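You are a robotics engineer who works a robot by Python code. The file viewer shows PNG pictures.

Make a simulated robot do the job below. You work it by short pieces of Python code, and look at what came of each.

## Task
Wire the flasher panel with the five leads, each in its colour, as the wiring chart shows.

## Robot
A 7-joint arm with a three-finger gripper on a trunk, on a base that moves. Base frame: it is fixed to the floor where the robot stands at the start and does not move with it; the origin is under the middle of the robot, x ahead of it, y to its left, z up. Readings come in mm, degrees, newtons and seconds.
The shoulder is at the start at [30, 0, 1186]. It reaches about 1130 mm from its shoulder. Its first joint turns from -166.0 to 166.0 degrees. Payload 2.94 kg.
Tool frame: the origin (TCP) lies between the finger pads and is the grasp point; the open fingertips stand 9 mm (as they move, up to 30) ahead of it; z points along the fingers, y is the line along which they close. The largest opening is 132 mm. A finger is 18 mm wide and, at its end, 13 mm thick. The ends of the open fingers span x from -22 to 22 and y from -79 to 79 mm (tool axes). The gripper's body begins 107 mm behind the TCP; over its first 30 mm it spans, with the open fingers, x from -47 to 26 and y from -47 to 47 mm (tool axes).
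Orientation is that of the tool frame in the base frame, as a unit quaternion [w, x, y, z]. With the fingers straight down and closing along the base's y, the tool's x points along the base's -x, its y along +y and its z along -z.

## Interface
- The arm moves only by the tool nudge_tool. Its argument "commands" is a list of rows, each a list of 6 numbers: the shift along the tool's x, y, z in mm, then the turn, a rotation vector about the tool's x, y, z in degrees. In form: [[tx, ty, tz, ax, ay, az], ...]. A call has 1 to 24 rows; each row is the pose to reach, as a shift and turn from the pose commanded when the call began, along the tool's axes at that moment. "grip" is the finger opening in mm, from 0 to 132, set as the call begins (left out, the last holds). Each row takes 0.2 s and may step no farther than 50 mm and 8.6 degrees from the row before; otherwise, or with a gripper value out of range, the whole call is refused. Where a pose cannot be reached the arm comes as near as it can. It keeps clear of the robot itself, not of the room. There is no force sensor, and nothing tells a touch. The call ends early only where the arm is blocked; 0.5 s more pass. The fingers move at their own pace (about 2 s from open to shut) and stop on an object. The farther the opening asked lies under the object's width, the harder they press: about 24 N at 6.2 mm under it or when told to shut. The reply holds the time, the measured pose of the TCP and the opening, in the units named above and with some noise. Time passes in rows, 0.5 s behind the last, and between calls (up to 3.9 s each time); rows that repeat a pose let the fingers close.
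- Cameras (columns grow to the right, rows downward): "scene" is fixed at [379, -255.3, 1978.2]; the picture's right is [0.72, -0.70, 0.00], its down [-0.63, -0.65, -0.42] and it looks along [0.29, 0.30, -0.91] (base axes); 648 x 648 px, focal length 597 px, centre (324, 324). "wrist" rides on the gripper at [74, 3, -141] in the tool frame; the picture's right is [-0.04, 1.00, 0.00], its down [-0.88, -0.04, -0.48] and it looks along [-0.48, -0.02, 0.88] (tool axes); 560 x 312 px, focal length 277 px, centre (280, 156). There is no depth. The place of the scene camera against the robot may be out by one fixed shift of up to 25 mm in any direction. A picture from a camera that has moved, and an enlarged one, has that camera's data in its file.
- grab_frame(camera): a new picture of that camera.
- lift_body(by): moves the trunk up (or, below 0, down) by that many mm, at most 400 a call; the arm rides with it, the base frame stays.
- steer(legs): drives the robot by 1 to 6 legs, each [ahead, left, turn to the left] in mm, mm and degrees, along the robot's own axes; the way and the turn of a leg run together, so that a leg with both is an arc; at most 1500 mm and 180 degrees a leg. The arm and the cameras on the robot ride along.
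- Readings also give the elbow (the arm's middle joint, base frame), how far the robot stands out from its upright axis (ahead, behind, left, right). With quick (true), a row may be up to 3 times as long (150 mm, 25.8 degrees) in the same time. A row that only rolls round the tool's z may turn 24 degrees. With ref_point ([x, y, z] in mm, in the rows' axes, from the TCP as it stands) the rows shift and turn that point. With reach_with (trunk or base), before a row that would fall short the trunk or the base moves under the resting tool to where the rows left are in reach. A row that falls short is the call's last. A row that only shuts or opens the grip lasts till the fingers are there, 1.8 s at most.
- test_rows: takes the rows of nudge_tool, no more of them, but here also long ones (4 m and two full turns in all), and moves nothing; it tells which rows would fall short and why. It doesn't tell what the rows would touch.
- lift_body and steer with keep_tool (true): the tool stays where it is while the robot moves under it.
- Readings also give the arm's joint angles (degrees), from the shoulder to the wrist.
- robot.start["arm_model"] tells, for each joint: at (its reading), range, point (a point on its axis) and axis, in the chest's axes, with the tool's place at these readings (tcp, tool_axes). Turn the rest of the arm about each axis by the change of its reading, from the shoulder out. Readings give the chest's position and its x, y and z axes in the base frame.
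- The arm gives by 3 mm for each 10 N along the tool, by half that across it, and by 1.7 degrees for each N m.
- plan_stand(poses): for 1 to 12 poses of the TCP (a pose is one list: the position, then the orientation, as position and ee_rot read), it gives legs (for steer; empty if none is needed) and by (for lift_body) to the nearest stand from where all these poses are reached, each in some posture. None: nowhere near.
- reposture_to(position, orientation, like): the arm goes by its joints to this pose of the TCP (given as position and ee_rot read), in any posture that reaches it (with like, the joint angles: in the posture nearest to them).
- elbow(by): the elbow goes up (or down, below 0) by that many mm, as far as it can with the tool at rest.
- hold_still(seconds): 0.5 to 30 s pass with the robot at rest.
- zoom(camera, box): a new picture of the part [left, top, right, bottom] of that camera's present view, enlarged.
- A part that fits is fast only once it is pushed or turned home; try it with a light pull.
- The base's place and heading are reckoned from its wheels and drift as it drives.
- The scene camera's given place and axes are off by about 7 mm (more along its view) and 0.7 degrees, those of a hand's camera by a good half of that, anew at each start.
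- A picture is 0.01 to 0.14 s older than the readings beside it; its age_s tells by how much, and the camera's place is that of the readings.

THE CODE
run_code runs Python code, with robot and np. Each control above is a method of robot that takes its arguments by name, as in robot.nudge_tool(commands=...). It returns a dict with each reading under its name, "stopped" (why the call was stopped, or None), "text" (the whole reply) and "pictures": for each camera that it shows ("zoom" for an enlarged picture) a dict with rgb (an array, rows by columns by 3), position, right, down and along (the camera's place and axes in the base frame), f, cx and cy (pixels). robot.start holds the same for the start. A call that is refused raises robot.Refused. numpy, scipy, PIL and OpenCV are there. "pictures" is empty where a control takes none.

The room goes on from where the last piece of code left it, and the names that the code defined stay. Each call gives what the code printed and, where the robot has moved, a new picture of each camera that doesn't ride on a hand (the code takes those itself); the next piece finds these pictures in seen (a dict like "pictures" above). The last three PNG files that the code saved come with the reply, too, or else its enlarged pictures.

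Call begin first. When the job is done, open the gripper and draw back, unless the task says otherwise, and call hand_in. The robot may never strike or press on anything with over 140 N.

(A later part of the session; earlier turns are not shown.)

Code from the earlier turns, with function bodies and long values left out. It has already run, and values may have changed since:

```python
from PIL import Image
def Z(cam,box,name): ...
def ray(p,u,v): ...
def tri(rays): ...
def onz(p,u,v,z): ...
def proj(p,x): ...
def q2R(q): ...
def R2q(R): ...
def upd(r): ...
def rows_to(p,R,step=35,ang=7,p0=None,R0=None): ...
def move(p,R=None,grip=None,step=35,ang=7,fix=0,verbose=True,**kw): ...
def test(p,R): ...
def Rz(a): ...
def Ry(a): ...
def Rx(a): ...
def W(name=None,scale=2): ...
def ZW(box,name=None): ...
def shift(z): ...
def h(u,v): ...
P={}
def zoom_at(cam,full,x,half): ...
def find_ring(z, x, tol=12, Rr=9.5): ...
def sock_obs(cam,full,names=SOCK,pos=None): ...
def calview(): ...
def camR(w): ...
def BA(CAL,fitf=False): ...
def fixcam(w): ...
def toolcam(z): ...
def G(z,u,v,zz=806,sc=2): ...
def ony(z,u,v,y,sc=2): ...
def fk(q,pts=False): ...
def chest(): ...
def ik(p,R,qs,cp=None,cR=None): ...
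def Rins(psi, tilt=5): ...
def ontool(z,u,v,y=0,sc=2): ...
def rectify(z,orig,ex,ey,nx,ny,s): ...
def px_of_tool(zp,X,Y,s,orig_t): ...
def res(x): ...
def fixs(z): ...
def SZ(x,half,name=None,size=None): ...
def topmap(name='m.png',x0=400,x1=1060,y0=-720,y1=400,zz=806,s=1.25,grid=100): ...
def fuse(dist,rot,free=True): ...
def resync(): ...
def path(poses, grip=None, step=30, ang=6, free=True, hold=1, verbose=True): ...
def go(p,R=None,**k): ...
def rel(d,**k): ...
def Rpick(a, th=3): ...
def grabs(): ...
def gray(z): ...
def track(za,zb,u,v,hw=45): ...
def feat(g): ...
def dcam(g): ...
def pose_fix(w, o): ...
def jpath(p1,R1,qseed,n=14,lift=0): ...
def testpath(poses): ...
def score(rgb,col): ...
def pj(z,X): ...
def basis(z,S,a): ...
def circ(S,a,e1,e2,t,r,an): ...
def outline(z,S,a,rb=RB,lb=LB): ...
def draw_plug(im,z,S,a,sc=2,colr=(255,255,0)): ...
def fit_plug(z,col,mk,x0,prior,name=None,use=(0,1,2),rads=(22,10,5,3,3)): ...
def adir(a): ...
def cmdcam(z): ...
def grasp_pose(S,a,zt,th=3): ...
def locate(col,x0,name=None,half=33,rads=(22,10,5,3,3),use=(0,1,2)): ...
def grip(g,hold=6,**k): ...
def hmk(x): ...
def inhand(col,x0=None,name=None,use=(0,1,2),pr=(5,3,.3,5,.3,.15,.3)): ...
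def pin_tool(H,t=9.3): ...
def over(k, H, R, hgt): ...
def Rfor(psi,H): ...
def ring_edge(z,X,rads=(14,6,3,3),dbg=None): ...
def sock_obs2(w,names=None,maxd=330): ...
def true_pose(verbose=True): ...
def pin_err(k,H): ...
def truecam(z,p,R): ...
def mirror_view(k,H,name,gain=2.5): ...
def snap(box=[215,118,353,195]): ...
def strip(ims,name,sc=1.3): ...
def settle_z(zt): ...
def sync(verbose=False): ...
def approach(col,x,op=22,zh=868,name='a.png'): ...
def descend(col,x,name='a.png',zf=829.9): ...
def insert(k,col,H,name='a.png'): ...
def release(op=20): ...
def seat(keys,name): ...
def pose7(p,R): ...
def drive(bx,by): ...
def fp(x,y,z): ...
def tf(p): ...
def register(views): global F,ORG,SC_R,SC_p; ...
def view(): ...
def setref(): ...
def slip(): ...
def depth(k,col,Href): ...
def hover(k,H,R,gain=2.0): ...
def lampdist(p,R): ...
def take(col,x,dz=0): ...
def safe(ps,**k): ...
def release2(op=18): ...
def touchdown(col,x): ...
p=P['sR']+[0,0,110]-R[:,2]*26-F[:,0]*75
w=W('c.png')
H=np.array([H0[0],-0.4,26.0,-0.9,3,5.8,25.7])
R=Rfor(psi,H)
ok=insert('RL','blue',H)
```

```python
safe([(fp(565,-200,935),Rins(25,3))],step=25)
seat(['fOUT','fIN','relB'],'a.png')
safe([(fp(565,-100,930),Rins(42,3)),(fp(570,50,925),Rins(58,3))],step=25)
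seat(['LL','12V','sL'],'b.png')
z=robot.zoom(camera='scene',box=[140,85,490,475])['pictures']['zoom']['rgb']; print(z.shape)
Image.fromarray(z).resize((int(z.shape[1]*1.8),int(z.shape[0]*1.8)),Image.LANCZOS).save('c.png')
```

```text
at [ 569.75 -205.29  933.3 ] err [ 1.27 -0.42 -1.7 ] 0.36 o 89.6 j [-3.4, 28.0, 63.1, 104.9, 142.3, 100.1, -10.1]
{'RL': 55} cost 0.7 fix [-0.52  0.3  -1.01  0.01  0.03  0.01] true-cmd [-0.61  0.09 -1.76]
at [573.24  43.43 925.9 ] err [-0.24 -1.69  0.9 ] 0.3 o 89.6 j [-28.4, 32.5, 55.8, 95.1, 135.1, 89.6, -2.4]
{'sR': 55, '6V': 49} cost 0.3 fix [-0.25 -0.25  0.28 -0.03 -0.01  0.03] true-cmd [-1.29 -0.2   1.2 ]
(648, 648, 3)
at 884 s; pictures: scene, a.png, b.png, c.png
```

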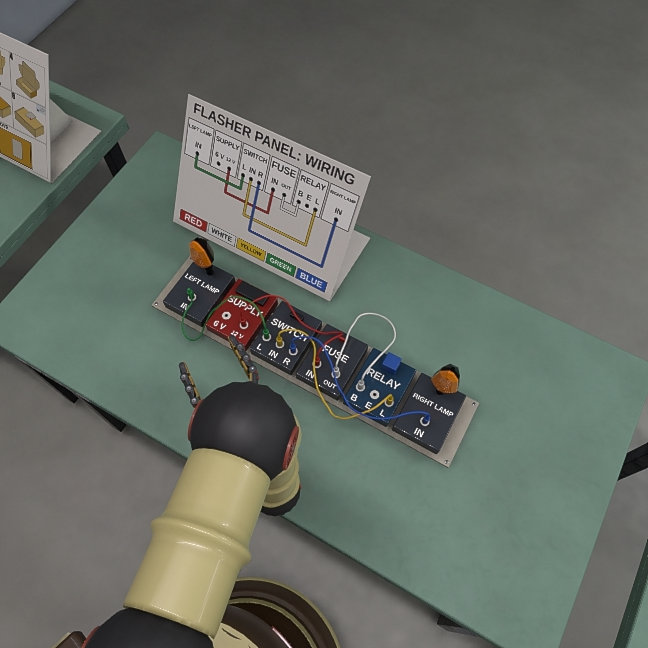

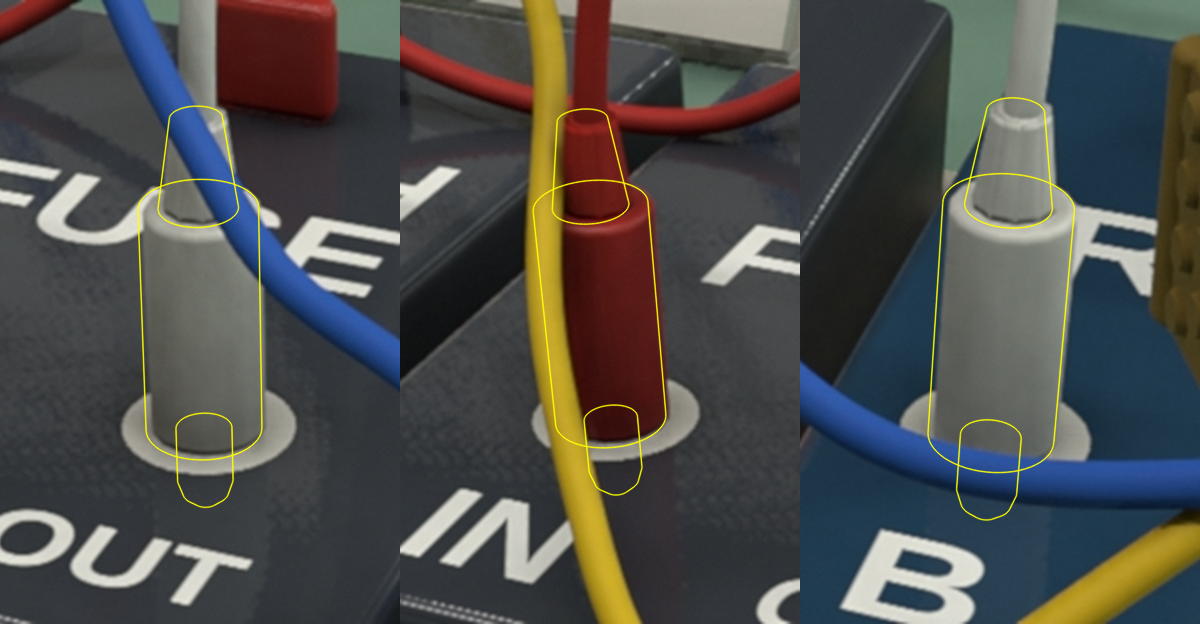

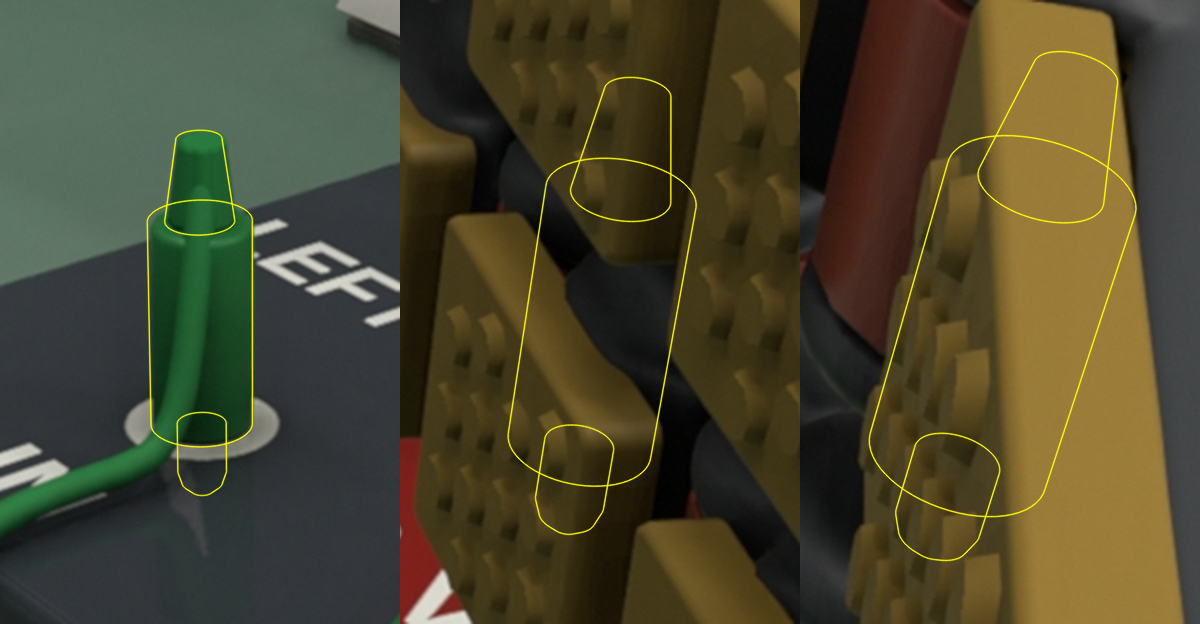

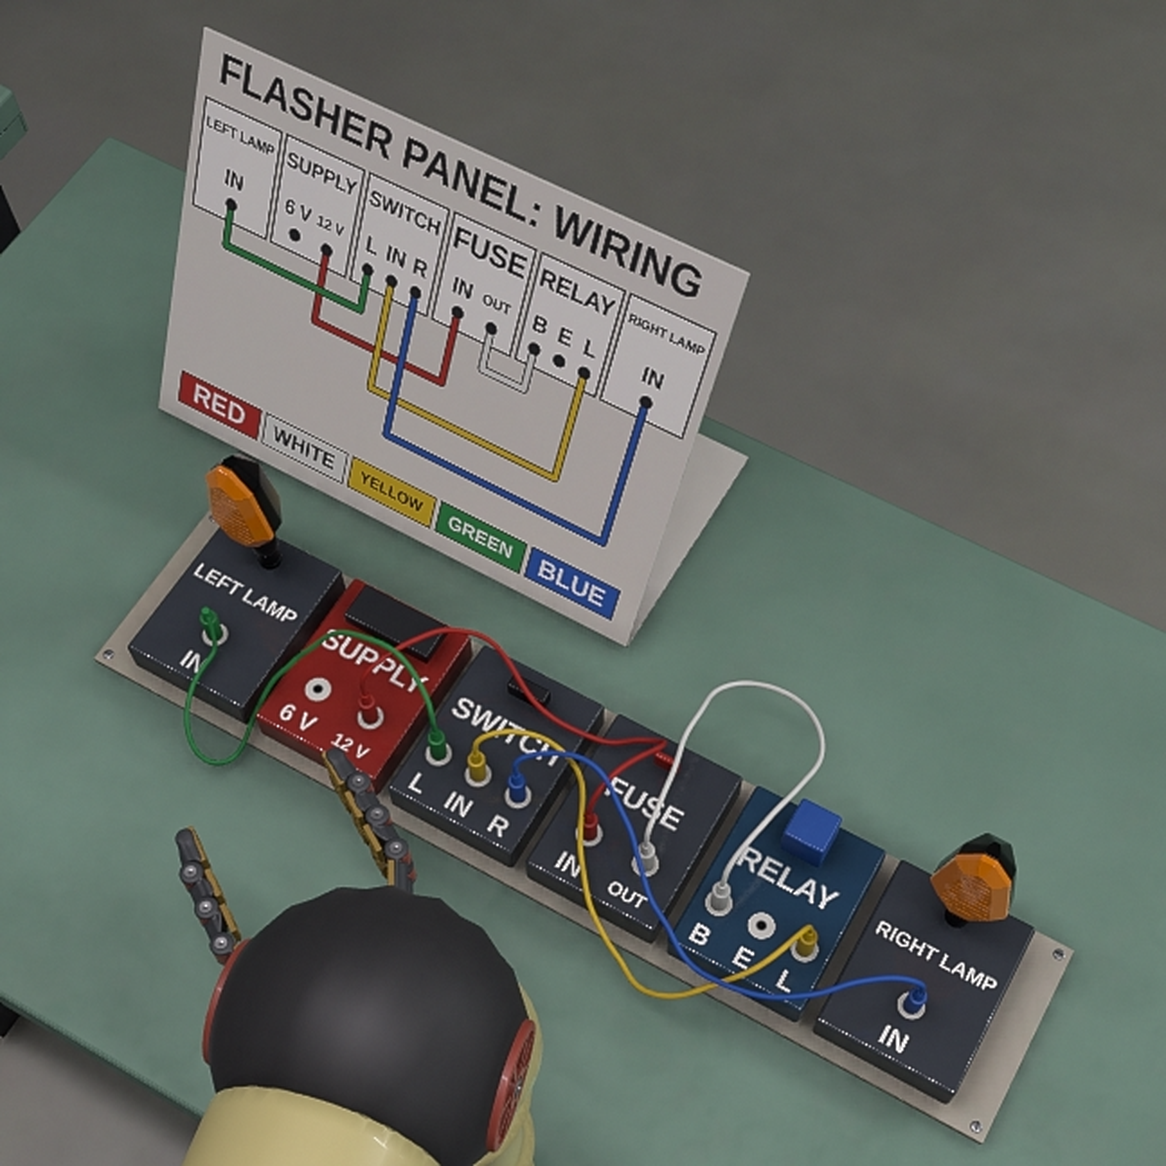

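```python
SZ(P['LL']+[0,0,20],30,'a.png',900)
safe([(fp(565,110,915),Rins(42,3))],step=25)
W('b.png')
p,R,o=true_pose(); w=truecam(dict(rgb=np.zeros((312,560,3)),f=276.9,cx=280.,cy=156.),p,R)
z=zoom_at('wrist',w,P['LL']+[0,0,20],45); Image.fromarray(z['rgb']).resize((1120,624),Image.LANCZOS).save('c.png')
```

```text
Traceback (most recent call last):
  File "code110", line 2, in <module>
    safe([(fp(565,110,915),Rins(42,3))],step=25)
    ~~~~^^^^^^^^^^^^^^^^^^^^^^^^^^^^^^^^^^^^^^^^
  File "code73", line 4, in safe
    if not t.startswith('every'): raise RuntimeError(t)
                                  ^^^^^^^^^^^^^^^^^^^^^
RuntimeError: would fall short: row 1 (row 1: joint 5 at its end (1 is at the shoulder); short by 12.0 mm and 3.0 degrees; the last pose is in reach with the trunk moved by -250.0 mm; with reach_with the robot looks for a place from which the rows are in reach)
at 884 s; pictures: scene, a.png
```

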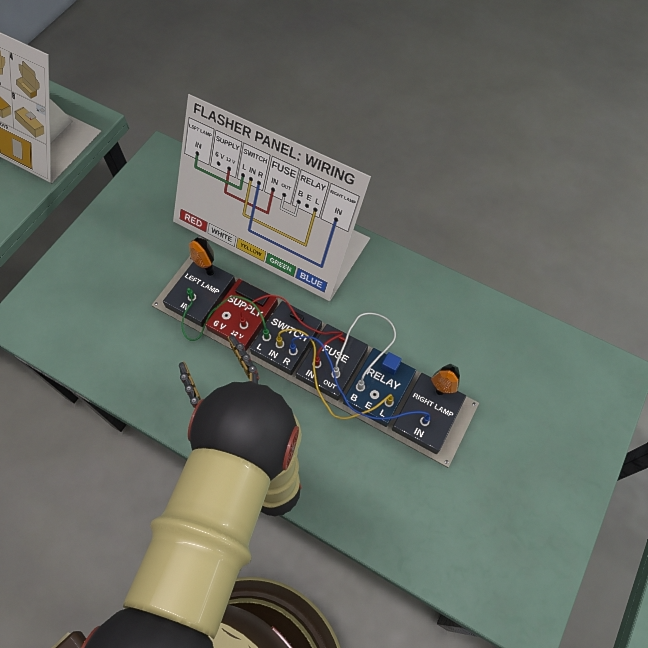

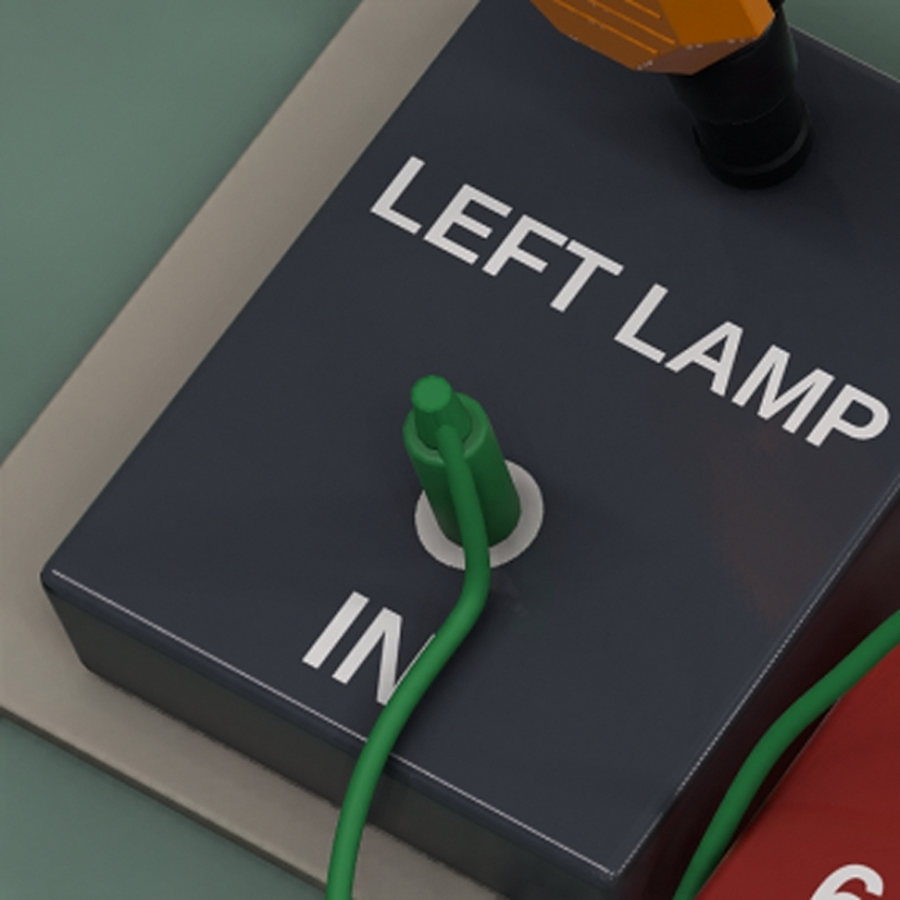

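```python
safe([(fp(550,20,1000),Rins(60,15)),(fp(500,-20,1080),Rins(62,30))],step=25,grip=100)
r=robot.hold_still(seconds=5); print(r['text'][:400])
z=robot.zoom(camera='scene',box=[140,180,490,500])['pictures']['zoom']['rgb']
Image.fromarray(z).resize((int(z.shape[1]*1.8),int(z.shape[0]*1.8)),Image.LANCZOS).save('c.png')
```

```text
at [ 503.15  -24.44 1080.8 ] err [-0.33  0.44  0.8 ] 0.34 o 100.5 j [-21.7, -3.2, 36.1, 128.4, 113.4, 51.1, 19.6]
clock: 891.8
position: [490.3, 115.6, 1080.8]
ee_rot: [-0.315, 0.672, 0.544, 0.391]
opening: 100.5
joint angles: [-21.7, -3.2, 36.1, 128.3, 113.4, 51.2, 19.6]
elbow: [278.3, -181.3, 1593.5]
trunk travel left (down, up): [-269.0, 271.0]
robot x, y, heading: [115.5, -235.2, 0.8]
stands out: [448.0, 286.0, 383.0, 270.0]
chest position: [119.1, -231.3, 1204.6]
chest axes: [[0.9999, 0.0115, -0.0028], [
at 892 s; pictures: scene, c.png
```

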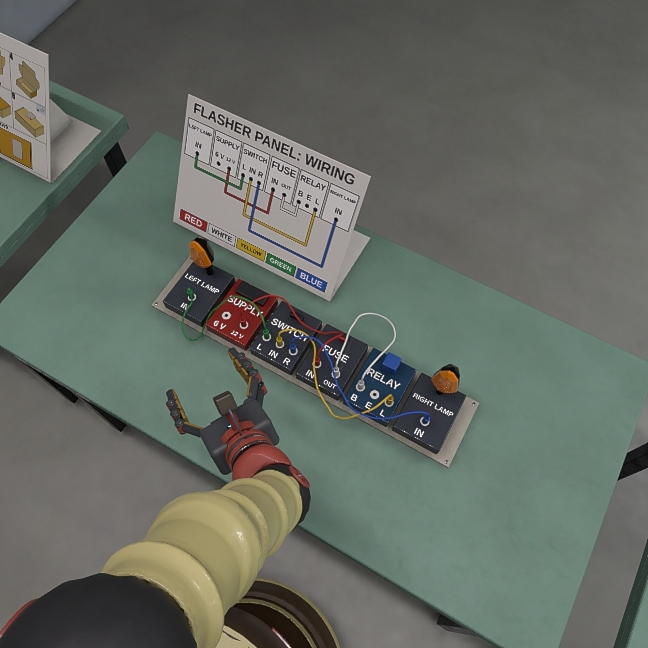

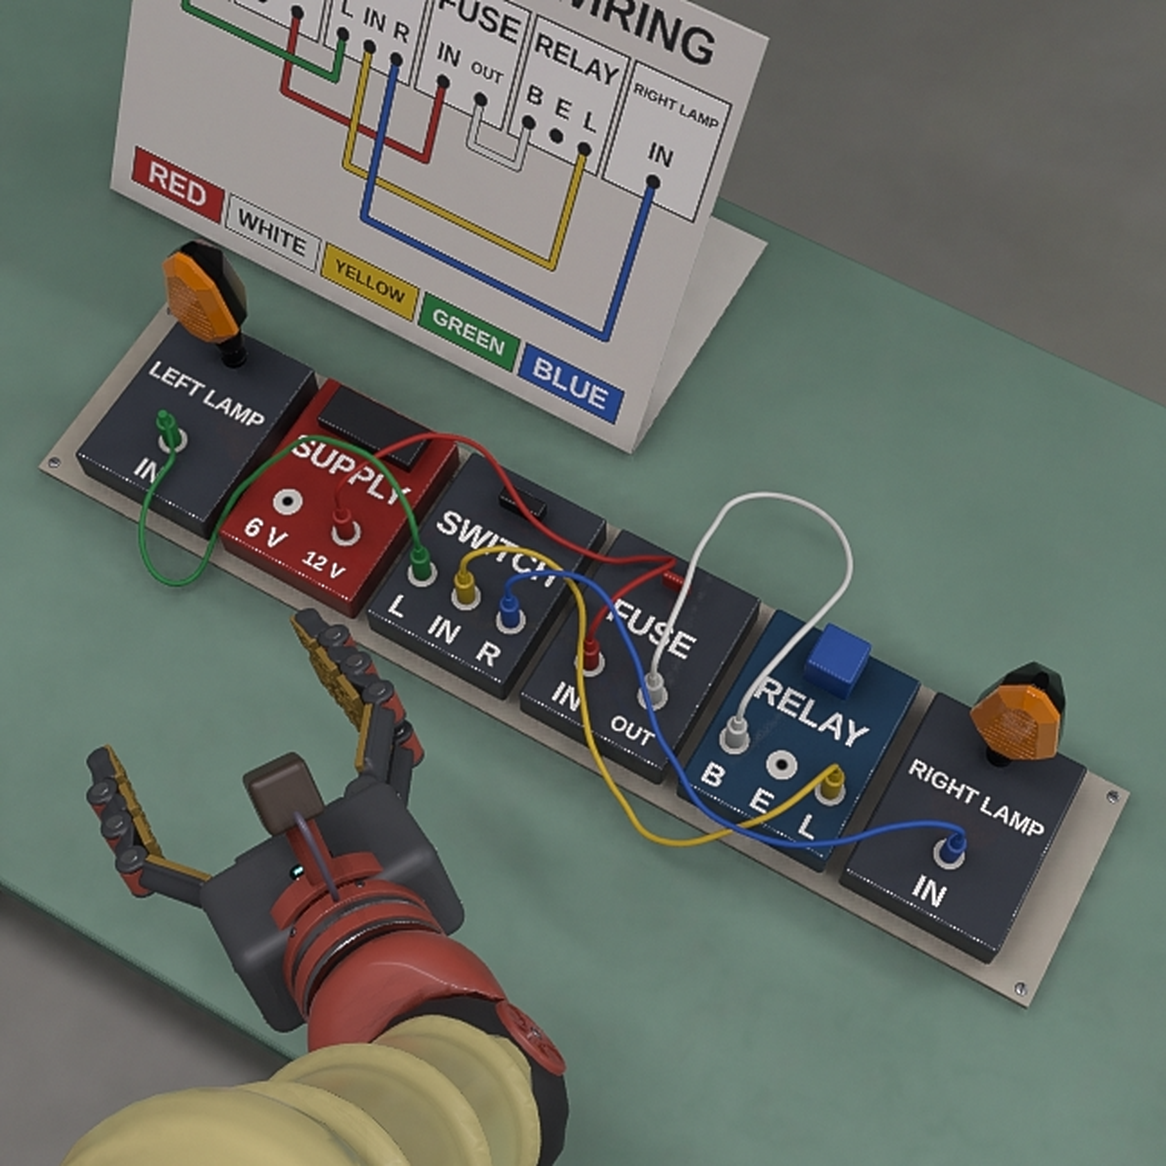

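Request:
hand_in()

```text
Handed in.
```

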